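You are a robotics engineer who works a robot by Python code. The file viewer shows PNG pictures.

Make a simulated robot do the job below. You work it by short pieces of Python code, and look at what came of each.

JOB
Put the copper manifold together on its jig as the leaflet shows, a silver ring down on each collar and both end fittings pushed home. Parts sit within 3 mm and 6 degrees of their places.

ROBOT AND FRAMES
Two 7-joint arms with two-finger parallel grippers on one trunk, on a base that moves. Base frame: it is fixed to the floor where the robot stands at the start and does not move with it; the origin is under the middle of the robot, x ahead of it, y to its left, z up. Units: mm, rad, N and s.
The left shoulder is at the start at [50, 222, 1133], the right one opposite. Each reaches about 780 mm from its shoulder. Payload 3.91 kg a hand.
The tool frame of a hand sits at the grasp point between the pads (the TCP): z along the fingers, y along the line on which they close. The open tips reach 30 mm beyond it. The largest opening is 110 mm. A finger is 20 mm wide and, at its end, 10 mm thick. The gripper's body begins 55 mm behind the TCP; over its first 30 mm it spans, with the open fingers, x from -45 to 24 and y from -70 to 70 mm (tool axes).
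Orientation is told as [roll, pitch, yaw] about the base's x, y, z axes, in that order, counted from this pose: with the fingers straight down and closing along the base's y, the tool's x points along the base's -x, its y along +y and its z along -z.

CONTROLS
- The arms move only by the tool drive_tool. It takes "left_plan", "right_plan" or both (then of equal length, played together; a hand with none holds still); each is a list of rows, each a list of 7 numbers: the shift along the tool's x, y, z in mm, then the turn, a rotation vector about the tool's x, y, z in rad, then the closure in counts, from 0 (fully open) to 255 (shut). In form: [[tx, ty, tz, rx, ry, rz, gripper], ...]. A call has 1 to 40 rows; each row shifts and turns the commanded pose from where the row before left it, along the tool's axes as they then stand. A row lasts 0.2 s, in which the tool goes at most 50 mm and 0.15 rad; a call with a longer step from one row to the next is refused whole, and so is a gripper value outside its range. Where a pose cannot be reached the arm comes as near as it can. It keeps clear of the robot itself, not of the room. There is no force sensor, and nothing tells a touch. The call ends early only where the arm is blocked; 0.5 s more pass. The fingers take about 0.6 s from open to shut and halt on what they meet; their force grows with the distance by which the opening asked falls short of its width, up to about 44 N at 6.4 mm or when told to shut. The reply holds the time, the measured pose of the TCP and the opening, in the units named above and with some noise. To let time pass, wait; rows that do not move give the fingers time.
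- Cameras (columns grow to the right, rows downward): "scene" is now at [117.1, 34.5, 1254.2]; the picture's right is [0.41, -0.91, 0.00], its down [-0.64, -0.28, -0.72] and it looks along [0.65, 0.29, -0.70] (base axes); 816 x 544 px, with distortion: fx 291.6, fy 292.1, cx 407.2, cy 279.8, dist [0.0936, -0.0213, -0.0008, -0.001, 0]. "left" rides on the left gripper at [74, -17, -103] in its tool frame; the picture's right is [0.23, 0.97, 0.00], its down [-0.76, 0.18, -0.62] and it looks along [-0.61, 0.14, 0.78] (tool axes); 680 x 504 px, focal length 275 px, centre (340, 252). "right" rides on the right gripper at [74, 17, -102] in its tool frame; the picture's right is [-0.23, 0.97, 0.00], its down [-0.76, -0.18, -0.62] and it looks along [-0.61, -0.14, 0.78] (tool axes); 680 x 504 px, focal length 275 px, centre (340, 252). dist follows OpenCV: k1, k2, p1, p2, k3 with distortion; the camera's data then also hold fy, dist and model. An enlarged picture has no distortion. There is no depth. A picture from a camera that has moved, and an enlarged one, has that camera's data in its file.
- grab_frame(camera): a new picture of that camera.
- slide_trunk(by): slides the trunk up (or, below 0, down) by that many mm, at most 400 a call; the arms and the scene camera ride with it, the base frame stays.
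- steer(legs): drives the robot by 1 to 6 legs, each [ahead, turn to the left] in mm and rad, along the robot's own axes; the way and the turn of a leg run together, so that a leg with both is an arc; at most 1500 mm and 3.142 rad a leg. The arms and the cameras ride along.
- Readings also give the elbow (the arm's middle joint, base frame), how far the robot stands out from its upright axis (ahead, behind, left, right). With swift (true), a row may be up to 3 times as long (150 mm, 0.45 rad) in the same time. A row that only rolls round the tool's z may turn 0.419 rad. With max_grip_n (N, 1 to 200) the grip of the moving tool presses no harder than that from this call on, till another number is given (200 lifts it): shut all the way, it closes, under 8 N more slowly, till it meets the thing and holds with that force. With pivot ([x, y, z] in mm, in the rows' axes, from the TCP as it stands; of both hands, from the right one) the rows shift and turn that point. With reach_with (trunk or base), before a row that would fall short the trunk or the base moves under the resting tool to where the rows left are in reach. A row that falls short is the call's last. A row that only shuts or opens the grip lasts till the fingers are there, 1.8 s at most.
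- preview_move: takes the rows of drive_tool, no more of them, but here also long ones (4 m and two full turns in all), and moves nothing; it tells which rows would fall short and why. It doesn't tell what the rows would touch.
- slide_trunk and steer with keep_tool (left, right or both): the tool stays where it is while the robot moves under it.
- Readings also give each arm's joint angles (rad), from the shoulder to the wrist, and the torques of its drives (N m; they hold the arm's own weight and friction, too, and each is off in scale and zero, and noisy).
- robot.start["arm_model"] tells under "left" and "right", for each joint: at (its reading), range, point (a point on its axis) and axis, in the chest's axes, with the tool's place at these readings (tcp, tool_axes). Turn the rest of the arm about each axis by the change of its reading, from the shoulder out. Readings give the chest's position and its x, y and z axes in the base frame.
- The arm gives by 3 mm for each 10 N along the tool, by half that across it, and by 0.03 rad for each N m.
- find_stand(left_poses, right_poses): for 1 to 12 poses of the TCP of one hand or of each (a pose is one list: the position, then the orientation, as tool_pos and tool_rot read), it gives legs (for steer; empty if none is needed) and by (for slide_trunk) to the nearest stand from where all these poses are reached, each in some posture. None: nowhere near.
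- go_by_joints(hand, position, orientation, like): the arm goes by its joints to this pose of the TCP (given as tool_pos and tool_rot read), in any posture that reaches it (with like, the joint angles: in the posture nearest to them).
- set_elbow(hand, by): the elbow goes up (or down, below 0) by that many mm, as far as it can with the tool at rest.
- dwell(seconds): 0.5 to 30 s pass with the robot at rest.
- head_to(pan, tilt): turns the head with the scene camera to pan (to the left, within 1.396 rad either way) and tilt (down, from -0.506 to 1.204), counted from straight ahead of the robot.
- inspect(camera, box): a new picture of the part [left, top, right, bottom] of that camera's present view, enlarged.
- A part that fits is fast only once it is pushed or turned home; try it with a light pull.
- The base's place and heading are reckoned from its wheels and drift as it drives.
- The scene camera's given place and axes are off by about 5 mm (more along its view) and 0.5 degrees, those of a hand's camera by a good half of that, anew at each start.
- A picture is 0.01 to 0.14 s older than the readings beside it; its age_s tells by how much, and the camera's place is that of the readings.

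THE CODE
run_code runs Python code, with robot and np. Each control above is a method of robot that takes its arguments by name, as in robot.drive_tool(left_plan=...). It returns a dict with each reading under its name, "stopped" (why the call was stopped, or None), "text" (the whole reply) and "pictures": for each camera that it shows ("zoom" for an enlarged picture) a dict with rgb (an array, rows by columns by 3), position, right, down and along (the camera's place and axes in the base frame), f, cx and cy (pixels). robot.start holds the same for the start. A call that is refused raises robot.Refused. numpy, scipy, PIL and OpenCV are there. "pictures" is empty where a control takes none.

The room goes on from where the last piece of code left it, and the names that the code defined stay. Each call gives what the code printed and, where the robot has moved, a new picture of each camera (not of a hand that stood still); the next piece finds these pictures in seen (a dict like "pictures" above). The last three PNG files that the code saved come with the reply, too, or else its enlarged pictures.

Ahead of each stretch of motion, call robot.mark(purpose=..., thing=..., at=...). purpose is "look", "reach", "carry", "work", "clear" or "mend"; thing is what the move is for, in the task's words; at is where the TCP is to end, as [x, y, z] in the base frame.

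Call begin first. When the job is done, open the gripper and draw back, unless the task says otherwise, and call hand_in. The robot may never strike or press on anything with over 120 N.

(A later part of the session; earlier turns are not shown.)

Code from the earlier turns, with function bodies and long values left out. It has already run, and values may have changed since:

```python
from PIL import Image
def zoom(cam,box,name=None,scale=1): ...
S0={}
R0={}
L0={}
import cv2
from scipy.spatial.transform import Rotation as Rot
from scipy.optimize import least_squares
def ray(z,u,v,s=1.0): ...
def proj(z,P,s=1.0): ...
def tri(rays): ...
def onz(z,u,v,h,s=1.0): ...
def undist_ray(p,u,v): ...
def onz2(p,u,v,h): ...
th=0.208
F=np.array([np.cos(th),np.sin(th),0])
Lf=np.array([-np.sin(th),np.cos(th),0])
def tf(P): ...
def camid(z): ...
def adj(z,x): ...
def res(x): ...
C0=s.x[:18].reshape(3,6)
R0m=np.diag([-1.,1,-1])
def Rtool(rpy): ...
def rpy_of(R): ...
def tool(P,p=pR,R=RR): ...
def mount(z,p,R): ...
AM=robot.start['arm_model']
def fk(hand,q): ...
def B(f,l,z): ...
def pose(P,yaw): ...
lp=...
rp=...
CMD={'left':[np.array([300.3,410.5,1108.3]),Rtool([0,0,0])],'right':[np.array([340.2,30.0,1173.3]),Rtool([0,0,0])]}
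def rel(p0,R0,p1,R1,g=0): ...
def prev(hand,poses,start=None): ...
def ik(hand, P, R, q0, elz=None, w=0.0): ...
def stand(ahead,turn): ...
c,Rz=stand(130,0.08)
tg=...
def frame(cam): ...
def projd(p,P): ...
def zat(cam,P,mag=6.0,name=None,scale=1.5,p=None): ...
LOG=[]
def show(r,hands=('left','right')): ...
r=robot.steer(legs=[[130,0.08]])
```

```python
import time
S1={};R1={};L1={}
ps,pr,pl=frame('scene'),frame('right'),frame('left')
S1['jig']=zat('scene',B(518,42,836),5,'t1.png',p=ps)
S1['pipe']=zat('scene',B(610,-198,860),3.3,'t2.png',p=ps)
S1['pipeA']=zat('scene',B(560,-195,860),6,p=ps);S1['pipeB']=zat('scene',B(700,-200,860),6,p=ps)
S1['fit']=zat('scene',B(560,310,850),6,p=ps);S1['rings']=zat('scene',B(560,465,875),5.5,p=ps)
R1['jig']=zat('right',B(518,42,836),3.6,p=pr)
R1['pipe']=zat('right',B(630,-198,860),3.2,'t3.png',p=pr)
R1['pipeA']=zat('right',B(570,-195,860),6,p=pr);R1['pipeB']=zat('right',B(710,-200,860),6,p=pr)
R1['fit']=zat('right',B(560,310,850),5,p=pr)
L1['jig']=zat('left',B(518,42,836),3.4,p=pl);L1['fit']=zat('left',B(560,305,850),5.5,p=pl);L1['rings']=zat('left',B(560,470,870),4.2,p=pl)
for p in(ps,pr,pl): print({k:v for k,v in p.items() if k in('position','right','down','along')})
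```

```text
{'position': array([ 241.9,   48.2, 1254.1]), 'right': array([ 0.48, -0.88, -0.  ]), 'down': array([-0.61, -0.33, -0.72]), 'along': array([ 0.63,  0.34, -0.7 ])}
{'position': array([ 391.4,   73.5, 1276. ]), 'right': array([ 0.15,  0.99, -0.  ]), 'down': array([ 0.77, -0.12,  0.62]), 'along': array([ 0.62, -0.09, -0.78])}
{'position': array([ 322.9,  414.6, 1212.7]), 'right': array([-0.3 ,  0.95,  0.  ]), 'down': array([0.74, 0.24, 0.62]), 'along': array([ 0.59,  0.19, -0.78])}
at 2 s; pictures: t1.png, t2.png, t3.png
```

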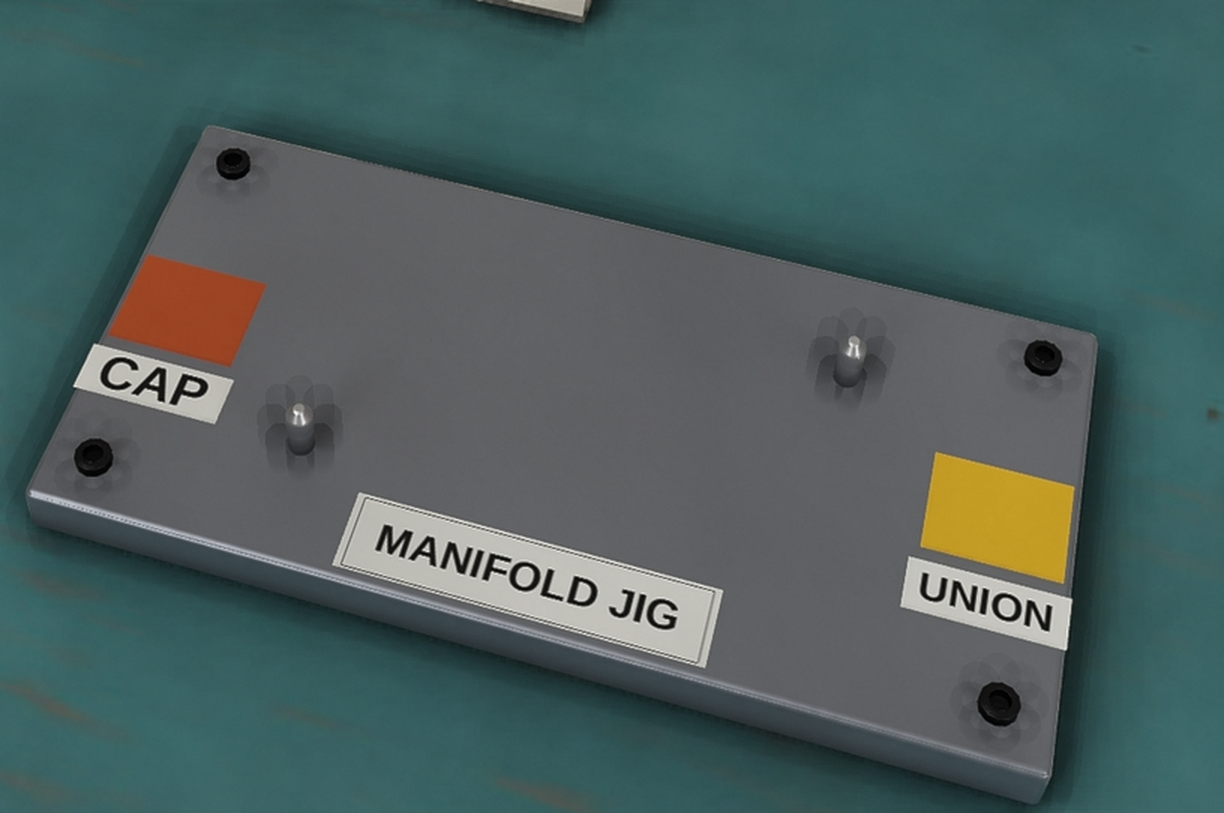

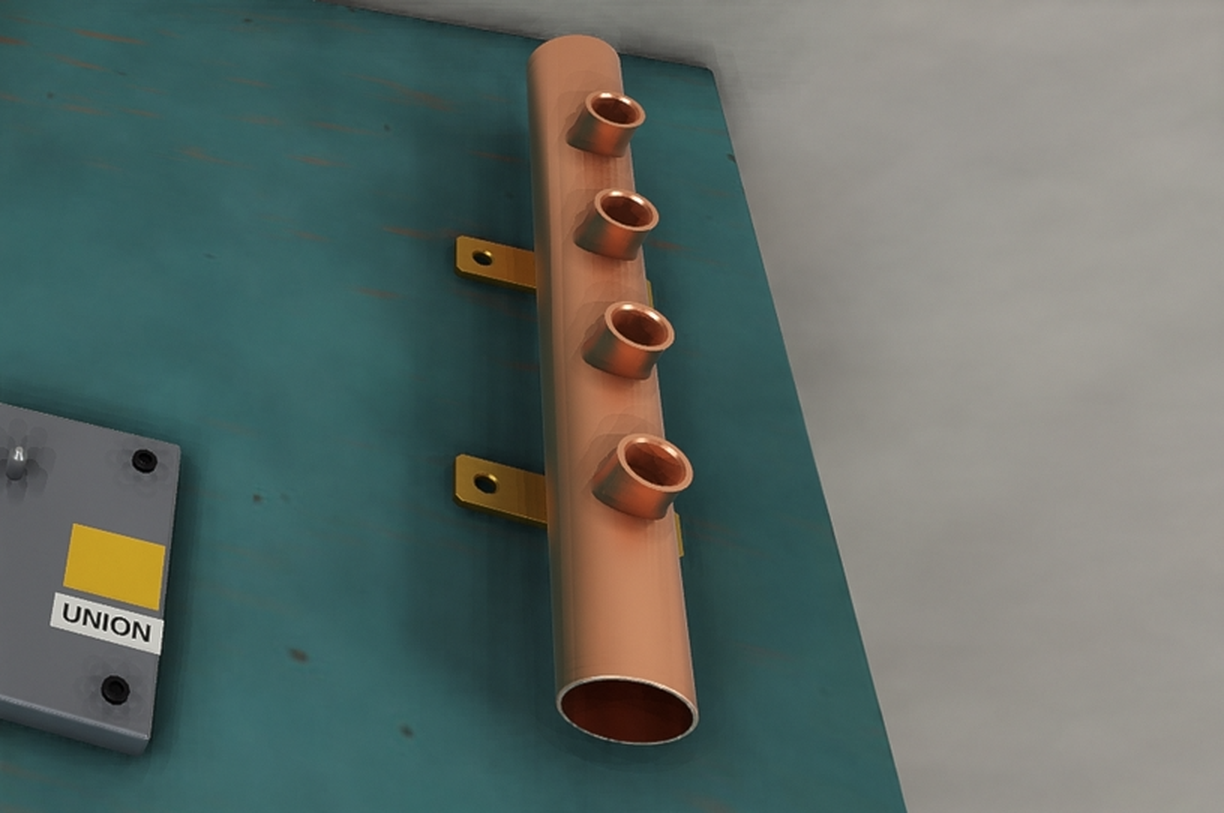

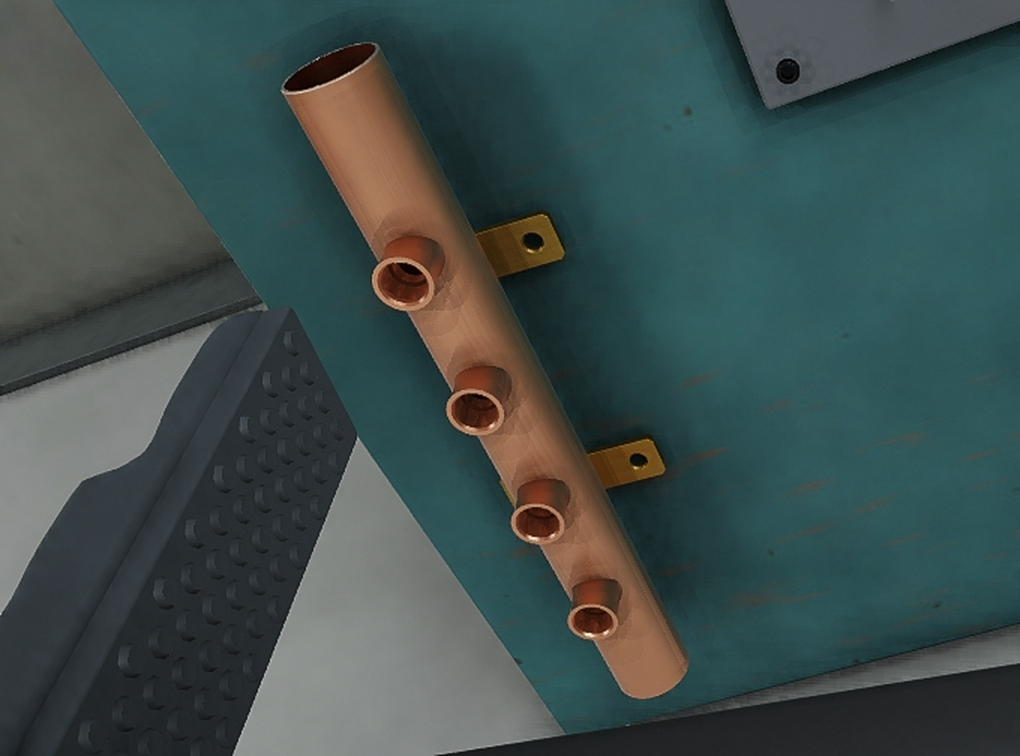

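```python
from scipy.ndimage import map_coordinates,gaussian_filter
TB=np.stack([F,Lf,[0,0,1.]])   # base -> table
PAR={};VIEW={}
def addview(name,tiles,cam,init=None):
    z=tiles[0]
    Rc=TB@np.stack([z['right'],z['down'],z['along']],1);U,_,Vt=np.linalg.svd(Rc);Rc=U@Vt
    VIEW[name]=dict(tiles=tiles,cam=cam,p=TB@z['position'],R=Rc)
    PAR['c_'+name]=np.zeros(6) if init is None else np.array(init,float)
    for t in tiles:
        if 'img' not in t: t['img']=gaussian_filter(t['rgb'].astype(np.float32),(0.8,0.8,0))
def campose(name,P=None):
    P=P or PAR;v=VIEW[name];c=P['c_'+name]   # correction in camera axes
    return v['p']+v['R']@c[:3], v['R']@Rot.from_rotvec(c[3:]).as_matrix()
def pj(t,cp,X):
    Y=(np.atleast_2d(X)-cp[0])@cp[1]
    return np.stack([t['cx']+t['f']*Y[:,0]/Y[:,2],t['cy']+t['f']*Y[:,1]/Y[:,2]],1)
def bp(name,t,u,v,s=1.5):
    p,R=campose(name);d=R@np.array([(u/s-t['cx'])/t['f'],(v/s-t['cy'])/t['f'],1]);return p,d/np.linalg.norm(d)
def bpz(name,t,u,v,h,s=1.5):
    o,d=bp(name,t,u,v,s);return o+d*(h-o[2])/d[2]
def T6(x): return np.array(x[:3]),Rot.from_rotvec(x[3:]).as_matrix()
def seg(a,b,n=10,m=0.1):
    a=np.array(a,float);b=np.array(b,float);s=np.linspace(m,1-m,n)[:,None];return a+(b-a)*s,np.repeat([(b-a)/np.linalg.norm(b-a)],n,0)
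def circ(c,ax,r,cam=None,part='all',n=24,span=80):
    # part: all / near (side facing the camera) / far
    ax=np.array(ax,float);ax/=np.linalg.norm(ax);c=np.array(c,float)
    e1=cam-c;e1=e1-ax*(e1@ax);e1/=np.linalg.norm(e1);e2=np.cross(ax,e1)
    a={'all':np.linspace(0,2*np.pi,n,endpoint=False),'near':np.radians(np.linspace(-span,span,n)),'far':np.pi+np.radians(np.linspace(-span,span,n))}[part][:,None]
    return c+r*(np.cos(a)*e1+np.sin(a)*e2),-np.sin(a)*e1+np.cos(a)*e2
def sil(a,b,r,cam,side,n=10,m=0.05):
    a=np.array(a,float);b=np.array(b,float);ax=(b-a)/np.linalg.norm(b-a);e1=cam-a;e1-=ax*(e1@ax);d=np.linalg.norm(e1);e1/=d;e2=np.cross(ax,e1)
    o=r*(r/d*e1+side*np.sqrt(1-(r/d)**2)*e2);return seg(a+o,b+o,n,m)
def rect(f0,f1,l0,l1,z=0,n=6):
    c=[(f0,l0,z),(f1,l0,z),(f1,l1,z),(f0,l1,z)];return [seg(c[i],c[(i+1)%4],n,0.15) for i in range(4)]
def cat(cs): return np.concatenate([c[0] for c in cs]),np.concatenate([c[1] for c in cs])
def inobj(key,fn):
    def g(P,cam):
        o,R=T6(P[key]);X,T=cat(fn(P,R.T@(cam-o)));return X@R.T+o,T@R.T
    return g
def search(t,cp,X,T,rng,thr=4.0):
    u=pj(t,cp,X);d=pj(t,cp,X+0.05*T)-u;d/=np.linalg.norm(d,axis=1)[:,None]+1e-12;n=np.stack([-d[:,1],d[:,0]],1)
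    H,W=t['img'].shape[:2];ok=(u[:,0]>rng+3)&(u[:,0]<W-rng-3)&(u[:,1]>rng+3)&(u[:,1]<H-rng-3)&(((X-cp[0])@cp[1])[:,2]>5)
    s=np.arange(-rng-1,rng+1.01,0.5);prof=0
    for k in(-1.5,0,1.5):
        q=u[:,None]+n[:,None]*s[None,:,None]+k*d[:,None]
        prof=prof+np.stack([map_coordinates(t['img'][...,c],[q[...,1]-.5,q[...,0]-.5],order=1,mode='nearest') for c in range(3)],-1)/3
    g=np.linalg.norm(prof[:,2:]-prof[:,:-2],axis=2);s=s[1:-1]
    pk=np.zeros_like(g,bool);pk[:,1:-1]=(g[:,1:-1]>=g[:,:-2])&(g[:,1:-1]>g[:,2:])
    sc=np.where(pk,g*np.exp(-0.5*(s/(0.7*rng))**2),0);i=np.clip(sc.argmax(1),1,len(s)-2);j=np.arange(len(X))
    a,b,c=g[j,i-1],g[j,i],g[j,i+1];off=s[i]+0.5*np.clip(0.5*(a-c)/(a-2*b+c-1e-9),-1,1)
    ok&=(sc.max(1)>0)&(b>thr)
    return ok,u+n*off[:,None],n
def fit(items,free,prior=None,rngs=(10,6,4,3),verbose=True,thr=4.0):
    # items: (view, curvefn); free: {key: indices or None}
    free={k:(np.arange(np.size(PAR[k])) if v is None else np.array(v)) for k,v in free.items()}
    def unpack(x):
        P=dict(PAR);i=0
        for k,ix in free.items():
            a=np.array(PAR[k],float).copy();a[ix]=x[i:i+len(ix)];i+=len(ix);P[k]=a
        return P
    for rng in rngs:
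        M=[]
        for vn,fn in items:
            cp=campose(vn);X,T=fn(PAR,cp[0]);m=[]
            for t in VIEW[vn]['tiles']:
                ok,q,n=search(t,cp,X,T,rng,thr)
                if ok.any(): m.append((t,ok,q[ok],n[ok]))
            M.append(m)
        def rs(P):
            out=[];cps={}
            for (vn,fn),m in zip(items,M):
                if not m: out.append(np.zeros(0));continue
                cp=cps.get(vn) or cps.setdefault(vn,campose(vn,P));X,_=fn(P,cp[0])
                out.append(np.concatenate([((pj(t,cp,X[ok])-q)*n).sum(1) for t,ok,q,n in m]))
            return out
        c=max(0.6,rng/5)
        def r(x):
            P=unpack(x);e=np.concatenate(rs(P));e=np.sign(e)*c*np.sqrt(np.log1p((e/c)**2))
            return np.concatenate([e,np.ravel(prior(P)) if prior else []])
        x0=np.concatenate([np.array(PAR[k],float)[ix] for k,ix in free.items()])
        s=least_squares(r,x0,x_scale='jac',max_nfev=15);PAR.update(unpack(s.x))
    if verbose:
        print(' | '.join('%s n%d med%.2f'%(vn,len(e),np.median(np.abs(e)) if len(e) else -1) for (vn,_),e in zip(items,rs(PAR))))
    return s
def overlay(vn,ti,fns,name,scale=1.5,pts=None,crop=None):
    t=VIEW[vn]['tiles'][ti];cp=campose(vn);im=cv2.resize(t['rgb'],None,fx=scale,fy=scale,interpolation=cv2.INTER_CUBIC)
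    for fn in fns:
        for u,v in pj(t,cp,fn(PAR,cp[0])[0])*scale-.5:
            if abs(u)<5e3 and abs(v)<5e3: cv2.circle(im,(int(u*16),int(v*16)),20,(0,255,0),-1,cv2.LINE_AA,4)
    if pts is not None:
        for u,v in pj(t,cp,np.array(pts))*scale-.5:
            if abs(u)<5e3 and abs(v)<5e3: cv2.drawMarker(im,(int(round(u)),int(round(v))),(255,0,255),cv2.MARKER_CROSS,9,1)
    if crop: im=im[crop[1]:crop[3],crop[0]:crop[2]]
    if name: Image.fromarray(im).save(name)
    return im
def c0init(i,z):
    Rc=np.stack([z['right'],z['down'],z['along']],1);return np.r_[Rc.T@C0[i][:3],Rc.T@C0[i][3:]]
cS,cL,cR=c0init(0,S0['jig']),c0init(1,L0['jig']),c0init(2,R0['jig'])
addview('S0',list(S0.values()),'scene',cS);addview('L0',list(L0.values()),'left',cL);addview('R0',list(R0.values()),'right',cR)
addview('S1',list(S1.values()),'scene',cS);addview('L1',list(L1.values()),'left',cL);addview('R1',list(R1.values()),'right',cR)
t=S0['jig']
for nm,cs in dict(orange=[(155,271),(281,289),(256,364),(126,344)],yellow=[(976,398),(1116,419),(1113,501),(968,478)],cap=[(111,352),(261,374),(248,415),(96,390)],union=[(957,488),(1122,513),(1121,557),(954,529)],lab=[(402,465),(778,526),(769,592),(385,528)],plate=[(198,152),(1128,289),(1116,662),(64,486)]).items():
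    print(nm,[ (bpz('S0',t,u,v,835.6)[:2]-[517.4,41.7]).round(1).tolist() for u,v in cs])
print(bpz('S1',S1['jig'],936,452,835.6),bpz('S0',t,976,398,835.6),bpz('S1',S1['jig'],265,284,835.6),bpz('S0',t,281,289,835.6))
```

```text
orange [[11.4, 107.1], [11.9, 77.7], [-12.0, 77.4], [-12.3, 107.0]]
yellow [[11.8, -77.8], [12.1, -107.7], [-11.8, -107.6], [-11.9, -77.6]]
cap [[-15.4, 109.5], [-14.7, 75.5], [-27.1, 75.2], [-27.1, 109.3]]
union [[-15.2, -75.5], [-14.7, -109.5], [-26.8, -109.6], [-26.6, -75.6]]
lab [[-34.0, 39.8], [-33.7, -39.9], [-51.5, -40.1], [-51.7, 39.5]]
plate [[52.8, 108.5], [53.3, -109.4], [-54.3, -109.2], [-55.0, 107.8]]
[528.53 -35.97 835.6 ] [529.21 -36.13 835.6 ] [528.29 119.57 835.6 ] [529.31 119.44 835.6 ]
at 2 s; pictures: none, as the robot has not moved
```

```python
PAR['jig']=np.array([517.4,41.7,835.6,0,0,0.])
PAR['jd']=np.array([12,77.5,107.5, -27,-15,75.5,109.5, -51.6,-33.8,40, 97.3,42.6,1.8,4.3, 26,55.7,3,6.5])
def jigc(P,cam):
    d=P['jd'];cs=[]
    for s in(1,-1):
        cs+=rect(-d[0],d[0],s*d[1],s*d[2])+rect(d[3],d[4],s*d[5],s*d[6])
    cs+=rect(d[7],d[8],-d[9],d[9],n=10)
    return cs
def jbolts(P,cam):
    d=P['jd'];cs=[]
    for s in(1,-1):
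        for k in(1,-1):
            cs+=[circ([k*d[11],s*d[10],d[12]],[0,0,1],d[13],cam,'far',7,70),circ([k*d[11],s*d[10],0],[0,0,1],d[13],cam,'near',7,70)]
    return cs
def jpins(P,cam):
    d=P['jd'];cs=[]
    for s in(1,-1):
        c=np.array([-s*d[14],s*d[15],0]);cs+=[circ(c,[0,0,1],d[16],cam,'near',7,70)]+[sil(c,c+[0,0,d[17]],d[16],cam,k,4,.15) for k in(1,-1)]
    return cs
JIG=inobj('jig',jigc);JB=inobj('jig',jbolts);JP=inobj('jig',jpins)
PAR['hdr']=np.array([649.6,-200.2,855.4,0,0,-np.pi/2-0.043])
# half length, R, pitch, collar top, collar Ro, foot y, hole x, foot top z, foot half len, foot half width, hole r, collar offset, foot offset, far half length
PAR['hd']=np.array([148.8,17.5,55.3,32.4,9.7,55.9,26.3,-30.4,35,9,3.3,0,0,148.8])
def h_pipe(P,cam,a=-1,b=1):
    d=P['hd'];return [sil([0,a*d[0],0],[0,b*d[0],0],d[1],cam,k,24,.02) for k in(1,-1)]
def h_ends(P,cam):
    d=P['hd'];cs=[]
    for y in(-d[0],d[13]):
        facing=(cam[1]-y)*np.sign(y)>0
        cs.append(circ([0,y,0],[0,1,0],d[1],cam,'far' if facing else 'near',14,75))
    return cs
def h_col(P,cam,which=(0,1,2,3)):
    d=P['hd'];cs=[]
    for i in which:
        c=[0,(1.5-i)*d[2]+d[11],d[3]];cs+=[circ(c,[0,0,1],d[4],cam,'all',20)]
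    return cs
def h_feet(P,cam,sides=(-1,)):
    d=P['hd'];cs=[]
    for s in(1,-1):
        y=s*d[5]+d[12]
        for k in sides:
            cs+=[seg([k*d[8],y-d[9]+2,d[7]],[k*d[8],y+d[9]-2,d[7]],5)]+[seg([k*20,y+j*d[9],d[7]],[k*(d[8]-2),y+j*d[9],d[7]],5) for j in(1,-1)]
    return cs
HP=inobj('hdr',h_pipe);HE=inobj('hdr',h_ends);HC=inobj('hdr',h_col);HF=inobj('hdr',h_feet)
GIV0={k:PAR['c_'+k].copy() for k in VIEW}
def prior(P):
    r=[]
    for a,sp,sr in(('S',3.5,.006),('L',2.2,.004),('R',2.2,.004)):
        m=(P['c_'+a+'0']+P['c_'+a+'1'])/2;dd=P['c_'+a+'0']-P['c_'+a+'1']
        r+=list(m[:3]/sp)+list(m[3:]/sr)+list(dd[:3]/1.3)+list(dd[3:]/.002)
    return np.array(r)*1.5
items=[(v,JIG) for v in VIEW]
fit(items,{**{'c_'+v:None for v in VIEW},'jig':[0,1,2,5]},prior,rngs=(12,8,5))
ims=[overlay('S1',0,[JIG,JB,JP],'t1.png'),overlay('S1',1,[HP,HE,HC,HF],'t2.png'),overlay('R1',1,[HP,HE,HC,HF],'t3.png')]
```

```text
S0 n203 med0.19 | L0 n91 med0.30 | R0 n136 med0.20 | S1 n189 med0.20 | L1 n121 med0.24 | R1 n136 med0.22
at 2 s; pictures: t1.png, t2.png, t3.png
```

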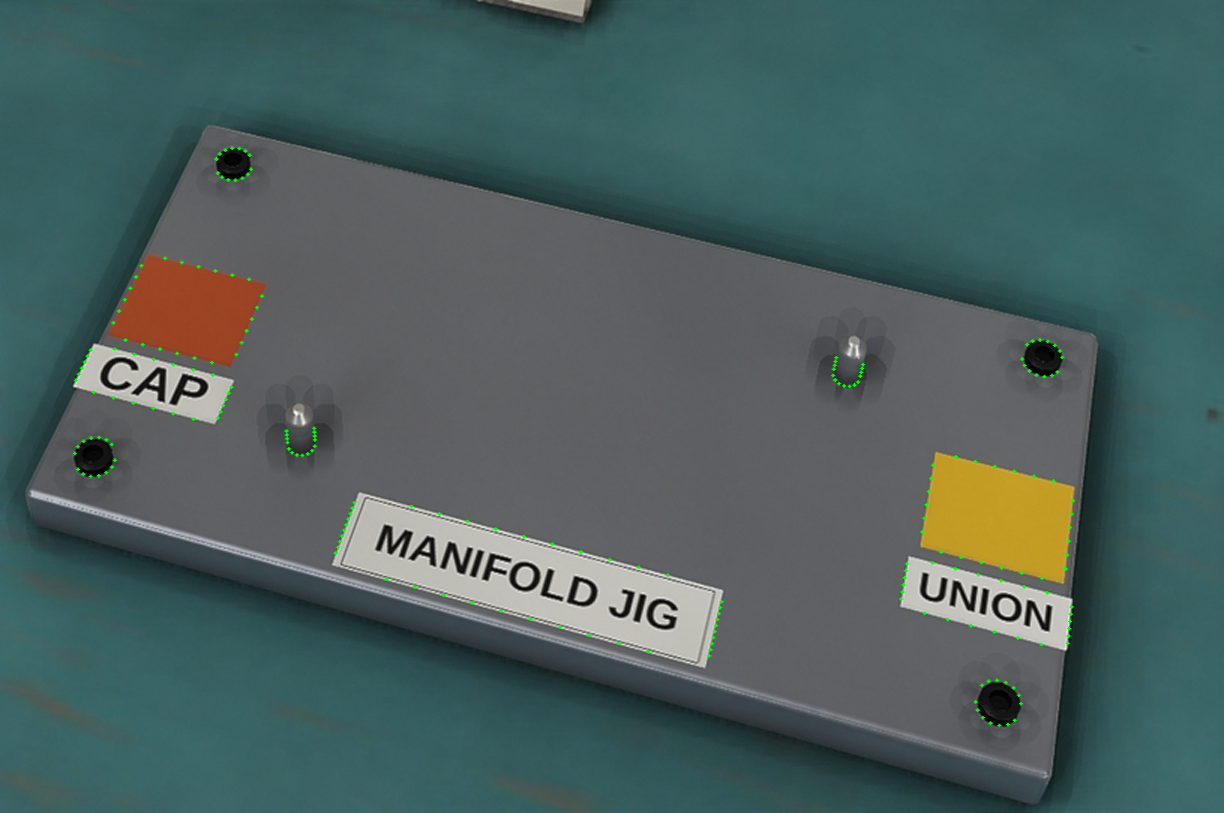

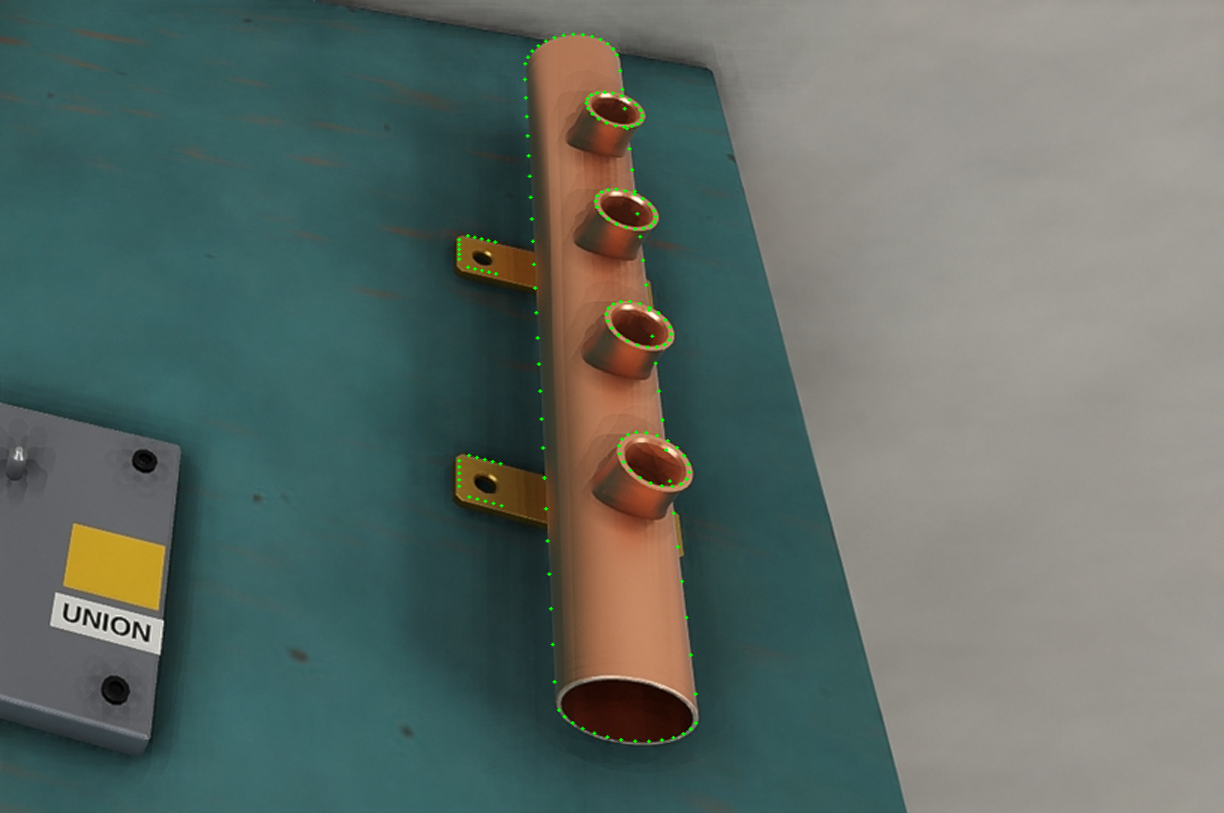

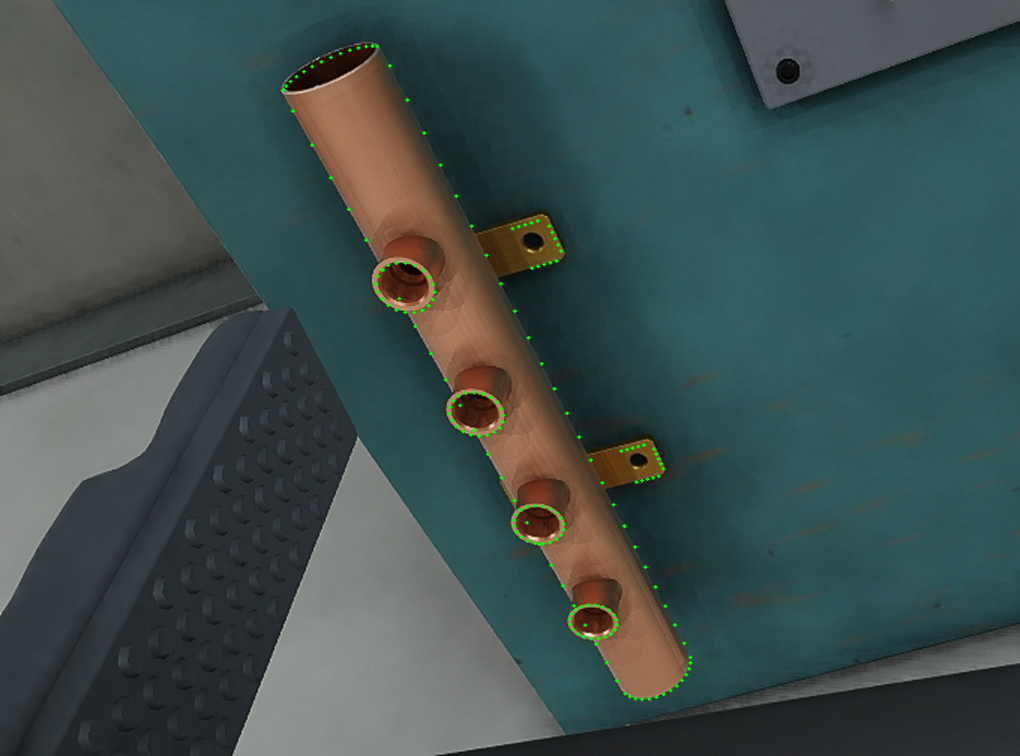

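```python
def torus(c,ax,a,b,cam,n=24,which=(1,-1)):
    X,T=circ(c,ax,a,cam,'all',n);V=X-cam;V/=np.linalg.norm(V,axis=1)[:,None];N=np.cross(T,V);N/=np.linalg.norm(N,axis=1)[:,None]
    N*=np.sign(((X-c)*N).sum(1))[:,None]
    return [(X+w*b*N,T) for w in which]
PAR['tray']=np.array([561.5,419,831.6,0,0,0.]);PAR['td']=np.array([48.8,150.])
def tbolts(P,cam):
    d=P['jd'];t=P['td'];cs=[]
    for s in(1,-1):
        for k in(1,-1):
            cs+=[circ([k*t[0],s*t[1],d[12]],[0,0,1],d[13],cam,'far',7,70),circ([k*t[0],s*t[1],0],[0,0,1],d[13],cam,'near',7,70)]
    return cs
TBO=inobj('tray',tbolts)
for i,z in enumerate([920,885.7,885.7,920]):
    PAR['tube%d'%i]=np.array([591.3,394.5+50*i,z,0,0,0.]);PAR['ring%d'%i]=np.array([536.8,394.4+50*i,845,0,0,0.])
PAR['ud']=np.array([7.5,10.2,2.0])  # tube R, ring major, minor
def tubef(ln,top=True):
    return lambda P,cam:[sil([0,0,0],[0,0,-ln],P['ud'][0],cam,k,10) for k in(1,-1)]+([circ([0,0,0],[0,0,1],P['ud'][0],cam,'far',9,75)] if top else [])
TU=[inobj('tube%d'%i,tubef(l)) for i,l in enumerate([65,35,35,65])]
def ringf(P,cam): return torus(np.zeros(3),[0,0,1],P['ud'][1],P['ud'][2],cam)
RG=[inobj('ring%d'%i,ringf) for i in range(4)]
# fittings: origin at the mouth centre, +y from the mouth into the fitting
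PAR['cap']=np.array([532.4,296.2,856,0,0,0.]);PAR['cd']=np.array([19.5,28.,1.5])
PAR['uni']=np.array([590.5,324,854,0,0,np.pi]);PAR['nd']=np.array([21.,28.,10.3,40.])
def fitf(key):
    def f(P,cam):
        d=P[key];ch=d[2] if key=='cd' else 0
        cs=[sil([0,0,0],[0,d[1]-ch,0],d[0],cam,k,10,.08) for k in(1,-1)]
        cs.append(circ([0,0,0],[0,1,0],d[0],cam,'far' if cam[1]<0 else 'near',12,70))
        cs.append(circ([0,d[1]-ch,0],[0,1,0],d[0],cam,'far' if cam[1]>d[1] else 'near',12,70))
        return cs
    return f
CAP=inobj('cap',fitf('cd'));UNI=inobj('uni',fitf('nd'))
PAR['hd'][[4,8,9]]=[10.3,36,10]
items=[(v,f) for v in VIEW for f in(JIG,JB)]+[(v,f) for v in('S0','S1','R0','R1') for f in(JP,HP,HE,HC,HF)]+[(v,f) for v in VIEW for f in(TBO,CAP,UNI)]+[(v,f) for v in('S0','S1','L0','L1') for f in TU+RG]
free={**{'c_'+v:None for v in VIEW},'jig':[0,1,2,5],'hdr':[0,1,2,5],'tray':[0,1,2,5],'cap':[0,1,2,5],'uni':[0,1,2,5],'cd':[0,1],'nd':[0,1],'ud':None,'hd':[0,1,2,3,4,5,7,8,9,12,13],'td':None}
for i in range(4): free['tube%d'%i]=[0,1,2];free['ring%d'%i]=[0,1,2]
t0=time.time()
s=fit(items,free,prior,rngs=(8,5),verbose=False);print(time.time()-t0)
np.set_printoptions(precision=3,suppress=True,linewidth=160)
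for k in free: print(k,PAR[k])
ims=[overlay('S1',4,[TBO,CAP,UNI]+TU+RG,'t1.png'),overlay('S1',5,[TBO,CAP,UNI]+TU+RG,'t2.png'),overlay('L1',1,[TBO,CAP,UNI]+TU+RG,'t3.png')]
```

```text
180.01014351844788
c_S0 [ 5.775  0.639 -2.887 -0.     0.002 -0.002]
c_L0 [ 0.687  1.154  1.669  0.001 -0.004  0.002]
c_R0 [ 0.592 -0.566 -1.602  0.005  0.005 -0.   ]
c_S1 [ 6.135  0.441 -2.528  0.     0.002 -0.002]
c_L1 [ 0.933  0.735  3.934  0.001 -0.004  0.001]
c_R1 [ 0.827 -1.818 -2.916  0.005  0.007  0.001]
jig [517.28   41.978 836.019   0.      0.      0.   ]
hdr [ 647.499 -198.966  857.151    0.       0.      -1.614]
tray [561.946 420.459 831.698   0.      0.      0.001]
cap [533.708 297.785 855.068   0.      0.     -0.004]
uni [589.908 323.605 854.362   0.      0.      3.14 ]
cd [19.642 26.703  1.5  ]
nd [20.026 26.928 10.3   40.   ]
ud [7.455 9.665 1.67 ]
hd [148.032  17.391  55.585  32.383  10.27   55.631  26.3   -31.518  35.751  10.076   3.3     0.      0.204 148.635]
td [ 48.697 150.539]
tube0 [591.864 395.268 920.105   0.      0.      0.   ]
ring0 [537.307 395.402 845.184   0.      0.      0.   ]
tube1 [591.818 445.079 885.256   0.      0.      0.   ]
ring1 [537.29  445.218 845.199   0.      0.      0.   ]
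tube2 [591.693 494.732 885.4     0.      0.      0.   ]
ring2 [537.296 495.052 845.195   0.      0.      0.   ]
tube3 [591.328 544.108 920.678   0.      0.      0.   ]
ring3 [537.347 545.006 845.146   0.      0.      0.   ]
at 2 s; pictures: t1.png, t2.png, t3.png
```

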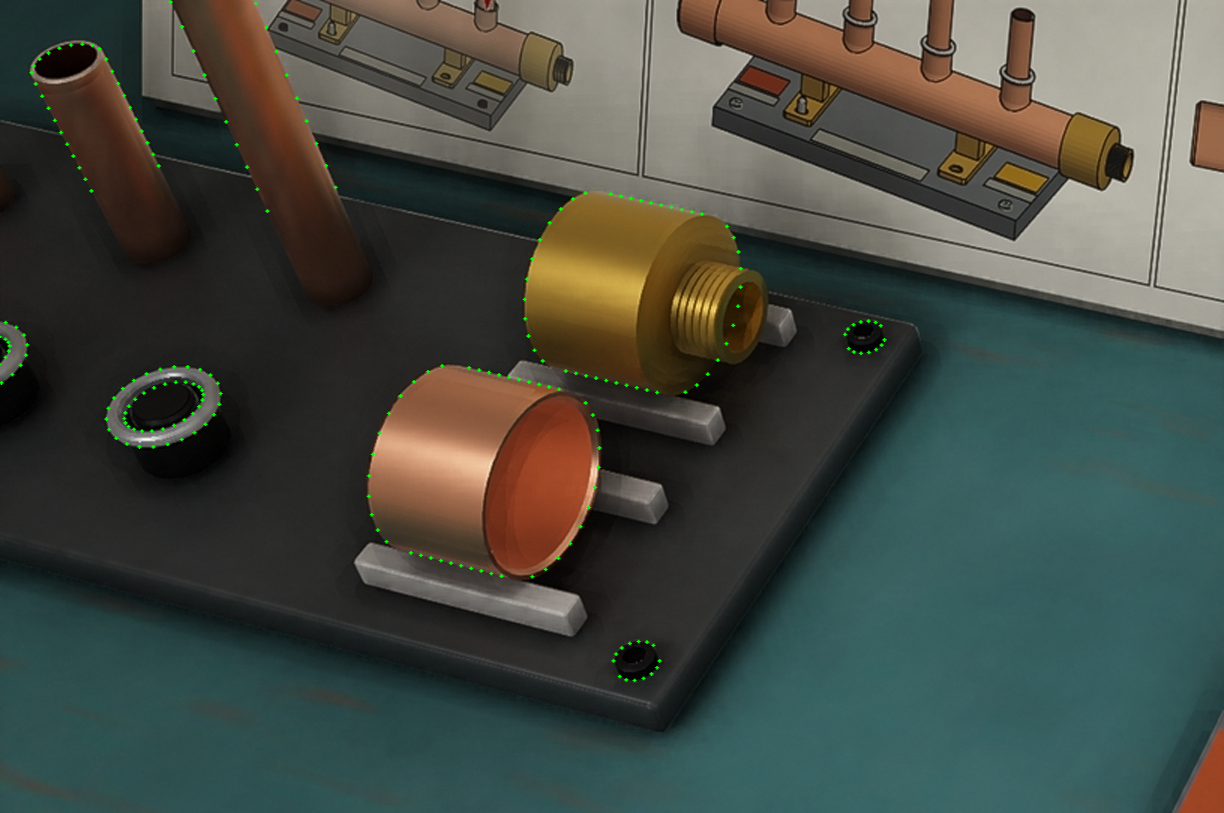

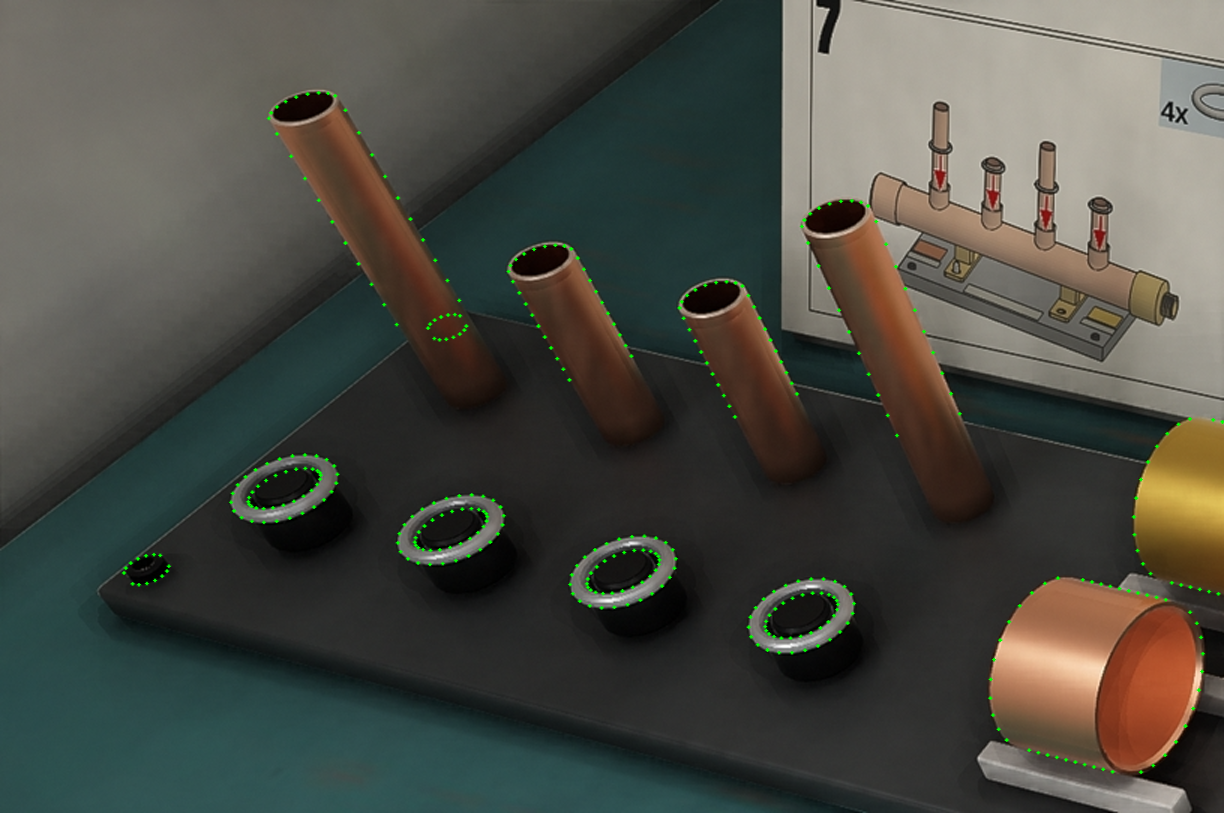

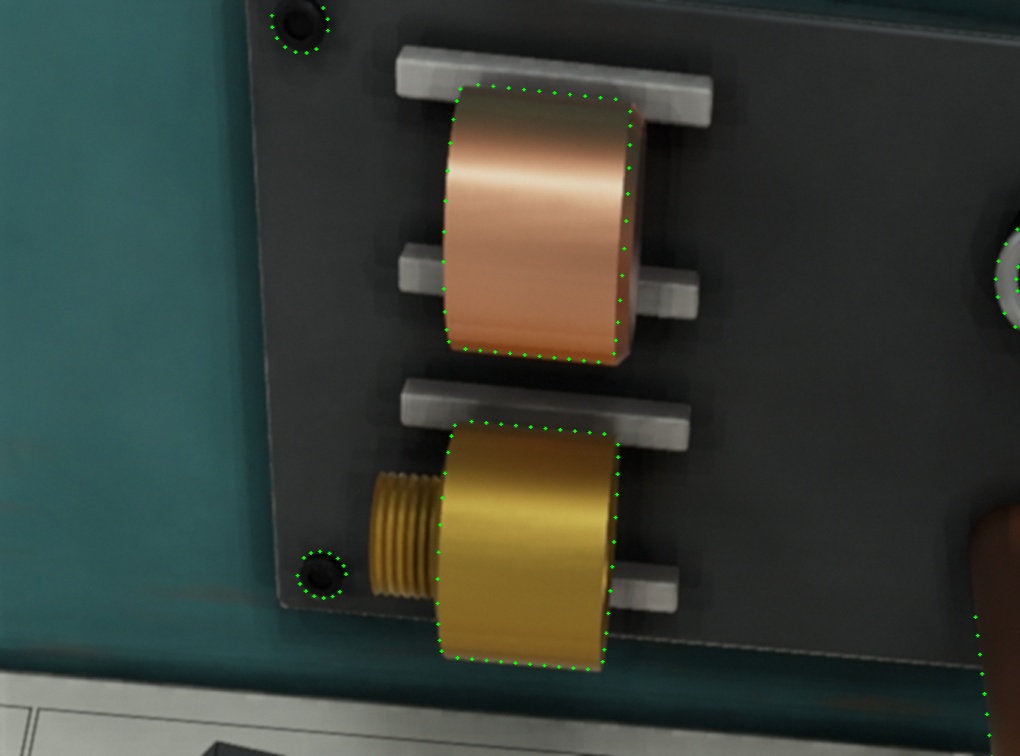

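```python
from scipy.spatial.transform import Slerp
CMD={'left':[np.array([395.3,437.3,1107.8]),Rtool([0,0,.0785]),0],'right':[np.array([465.0,61.3,1173.7]),Rtool([0,0,.0785]),0]}
def cnt(w): return float(np.clip(255*(1-w/110),0,255))
def RT(yaw,rx=0,ry=0):
    # tool orientation in base axes: yaw from the table's forward, then small tilts about table f and l
    return TB.T@Rot.from_rotvec([rx,ry,0]).as_matrix()@Rot.from_euler('z',yaw).as_matrix()@R0m
def plan(hand,wps,v=42,w=0.13,rad=35,nmin=2,n=None):
    # wps: (table pos, R or None, counts or None); corners are rounded, speed eased
    p,R,g=CMD[hand];Ps=[p];Rs=[R];Gs=[g]
    for P,Rr,G in wps:
        Ps.append(TB.T@np.array(P,float));Rs.append(Rs[-1] if Rr is None else Rr);Gs.append(Gs[-1] if G is None else G)
    Ps=np.array(Ps);rot=Rot.from_matrix(np.array(Rs))
    cost=[max(np.linalg.norm(Ps[i+1]-Ps[i])/v,(rot[i].inv()*rot[i+1]).magnitude()/w,1e-3) for i in range(len(Ps)-1)]
    S=np.r_[0,np.cumsum(cost)];tot=S[-1]
    n=n or max(nmin,int(np.ceil(tot+min(2.0,tot))))
    tt=(np.arange(n)+.5)/n;e=min(0.5,max(1e-3,1-tot/n));sp=np.minimum(1,np.minimum(tt,1-tt)/e);s=np.cumsum(sp)/sp.sum()*tot
    def pos(x):
        for i in range(1,len(Ps)-1):
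            la,lb=np.linalg.norm(Ps[i]-Ps[i-1]),np.linalg.norm(Ps[i+1]-Ps[i])
            if min(la,lb)<1e-6: continue
            a=min(rad/la,.5);b=min(rad/lb,.5);s0=S[i]-a*cost[i-1];s1=S[i]+b*cost[i]
            if s0<x<s1:
                u=(x-s0)/(s1-s0);A=Ps[i]+(Ps[i-1]-Ps[i])*a;C=Ps[i]+(Ps[i+1]-Ps[i])*b
                return (1-u)**2*A+2*u*(1-u)*Ps[i]+u*u*C
        return np.array([np.interp(x,S,Ps[:,k]) for k in range(3)])
    sl=Slerp(S,rot);out=[(pos(x),sl([min(x,tot)]).as_matrix()[0],float(np.interp(x,S,Gs))) for x in s]
    out[-1]=(Ps[-1],Rs[-1],Gs[-1]);return out
def rows_of(hand,path):
    p,R,g=CMD[hand];rows=[]
    for P,Rr,G in path: rows.append(rel(p,R,P,Rr,int(round(G))));p,R=P,Rr
    return rows
def run(paths,check=True,**kw):
    plans={h+'_plan':rows_of(h,pa) for h,pa in paths.items()}
    if check:
        tx=robot.preview_move(**plans)['text']
        if 'every row is in reach' not in tx: print('NOT RUN:',tx);return None
    r=robot.drive_tool(**plans,**kw);LOG.append(r)
    for h,pa in paths.items():
        CMD[h]=[pa[-1][0].copy(),pa[-1][1].copy(),pa[-1][2]]
        e=TB@(np.array(r[h+'_tool_pos'])-CMD[h][0]);er=TB@Rot.from_matrix(Rtool(r[h+'_tool_rot'])@CMD[h][1].T).as_rotvec()
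        print(h,'cmd',(TB@CMD[h][0]).round(1),'meas-cmd',e.round(1),er.round(3),'w',r[h+'_gripper_width'],'q',np.round(r[h+'_joint angles'],2).tolist(),'tq',r[h+'_joint torques'],'el',(TB@np.array(r[h+'_elbow'])).round(0))
    print('t',r['clock'],'stopped',r['stopped'],'chest',r['chest position'])
    global LAST;LAST=r
    return r
def go(hand,wps,check=True,kw={},**k): return run({hand:plan(hand,wps,**k)},check,**kw)
def mark(purpose,thing,P): robot.mark(purpose=purpose,thing=thing,at=[float(x) for x in TB.T@np.array(P,float)])
hy=PAR['hdr'][5]+np.pi/2
mark('reach','header pipe',[647.5,-199,869])
pa=plan('right',[([640,-195,975],RT(hy),cnt(64)),([647.5,-199,922],None,None)])
print(len(pa),[round(np.linalg.norm(r[:3])) for r in rows_of('right',pa)])
r=run({'right':pa});print(r['text'] if r else '')
```

```text
11 [9, 26, 42, 42, 42, 42, 42, 43, 39, 25, 9]
right cmd [ 647.5 -199.   922. ] meas-cmd [0.6 0.8 0.5] [-0.002  0.    -0.   ] w 63.5 q [1.6, 0.36, -1.69, 1.22, -1.51, 1.48, -2.38] tq [14.34, 0.36, 5.17, -0.11, 0.02, -0.11, -0.01] el [ 418. -372. 1136.]
t 4.2 stopped None chest [128.2, 4.2, 1132.2]
clock: 4.2
left_tool_pos: [394.9, 437.3, 1107.4]
left_tool_rot: [0.002, -0.002, 0.08]
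left_gripper_width: 110.1
left_joint angles: [0.353, 1.991, -0.045, 1.984, 2.066, -1.696, 0.363]
left_joint torques: [3.75, 9.28, 4.56, -3.1, 0.02, -0.03, 0.0]
left_elbow: [116.8, 499.2, 1252.8]
right_tool_pos: [675.1, -60.1, 922.5]
right_tool_rot: [-0.002, 0.0, 0.164]
right_gripper_width: 63.5
right_joint angles: [1.597, 0.365, -1.686, 1.216, -1.511, 1.482, -2.379]
right_joint torques: [14.34, 0.36, 5.17, -0.11, 0.02, -0.11, -0.01]
right_elbow: [485.5, -277.8, 1136.2]
right joints allow a turn about the tool's z of: [5.411, -0.524]
trunk travel left (down, up): [-375.0, 107.0]
robot x, y, heading: [124.1, 4.8, 0.079]
stands out: [588.0, 293.0, 564.0, 376.0]
chest position: [128.2, 4.2, 1132.2]
chest axes: [[0.9969, 0.0781, 0.0], [-0.0781, 0.9969, 0.0], [0.0, 0.0, 1.0]]
head pan, tilt: [0.421, 0.771]
at 4 s; pictures: scene, right
```

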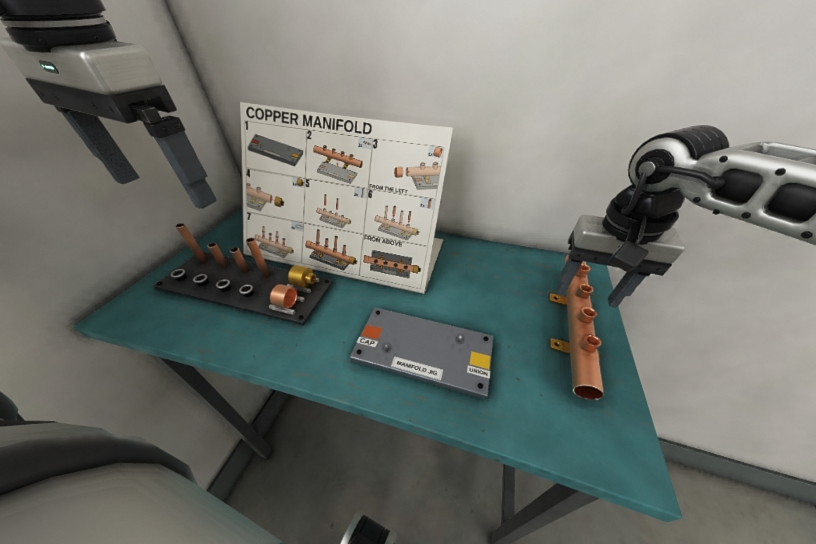

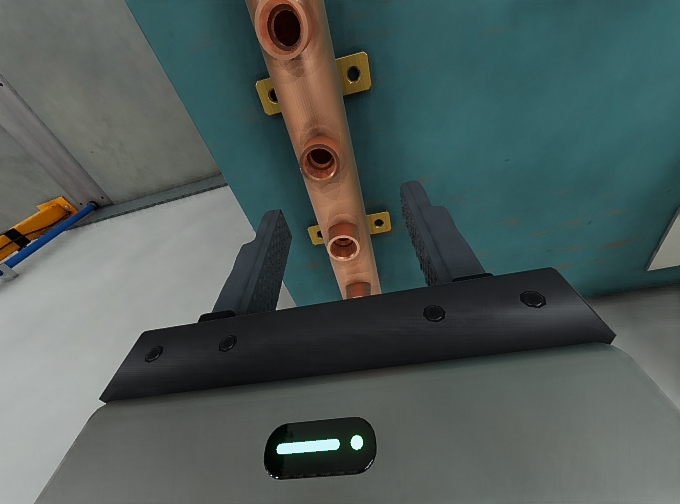

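```python
def tiles(cam,boxes): 
    out=[]
    for b in boxes:
        z=zoom(cam,b);z['cam']=cam;out.append(z)
    return out
R2=tiles('right',[[200,0,420,163],[230,130,450,293],[180,180,340,330],[370,160,530,310],[130,150,600,350]])
addview('R2',R2,'right',PAR['c_R1'])
VIEW['R2']['rd']=LAST
S2=[zat('scene',B(518,42,836),5),zat('scene',B(610,-198,880),3.3),zat('scene',B(560,310,850),6)]
addview('S2',S2,'scene',PAR['c_S1'])
fit([('S2',f) for f in(JIG,JB,HP,HE,HC,HF,CAP,UNI)],{'c_S2':None},rngs=(10,5,3))
print(campose('S2')[0],campose('S1')[0],PAR['c_S2'])
def h_holes(P,cam):
    d=P['hd'];return [circ([k*d[6],s*d[5]+d[12],d[7]],[0,0,1],d[10],cam,'all',12) for s in(1,-1) for k in(1,-1)]
HH=inobj('hdr',h_holes);HF2=inobj('hdr',lambda P,cam:h_feet(P,cam,(1,-1)))
fit([('R2',f) for f in(HP,HC,HF2)],{'c_R2':None},lambda P:np.r_[(P['c_R2']-P['c_R1'])[:3]/3,(P['c_R2']-P['c_R1'])[3:]/.003],rngs=(16,10,5,3))
print(PAR['c_R2'])
a=overlay('R2',0,[HP,HC,HF2,HH],'t1.png')
Image.fromarray(np.hstack([cv2.resize(R2[i]['rgb'],None,fx=1,fy=1,interpolation=cv2.INTER_CUBIC) for i in(2,3)])).save('t2.png')
```

```text
S2 n189 med0.21 | S2 n84 med0.44 | S2 n41 med0.12 | S2 n20 med0.47 | S2 n73 med0.16 | S2 n30 med0.09 | S2 n44 med0.16 | S2 n42 med0.19
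[ 246.445   -9.353 1254.672] [ 246.369   -9.276 1255.548] [ 6.094  0.559 -2.397  0.     0.002 -0.002]
R2 n83 med0.07 | R2 n139 med0.10 | R2 n125 med0.19
[ 2.364 -1.616 -3.725  0.005  0.008 -0.   ]
at 4 s; pictures: t1.png, t2.png
```

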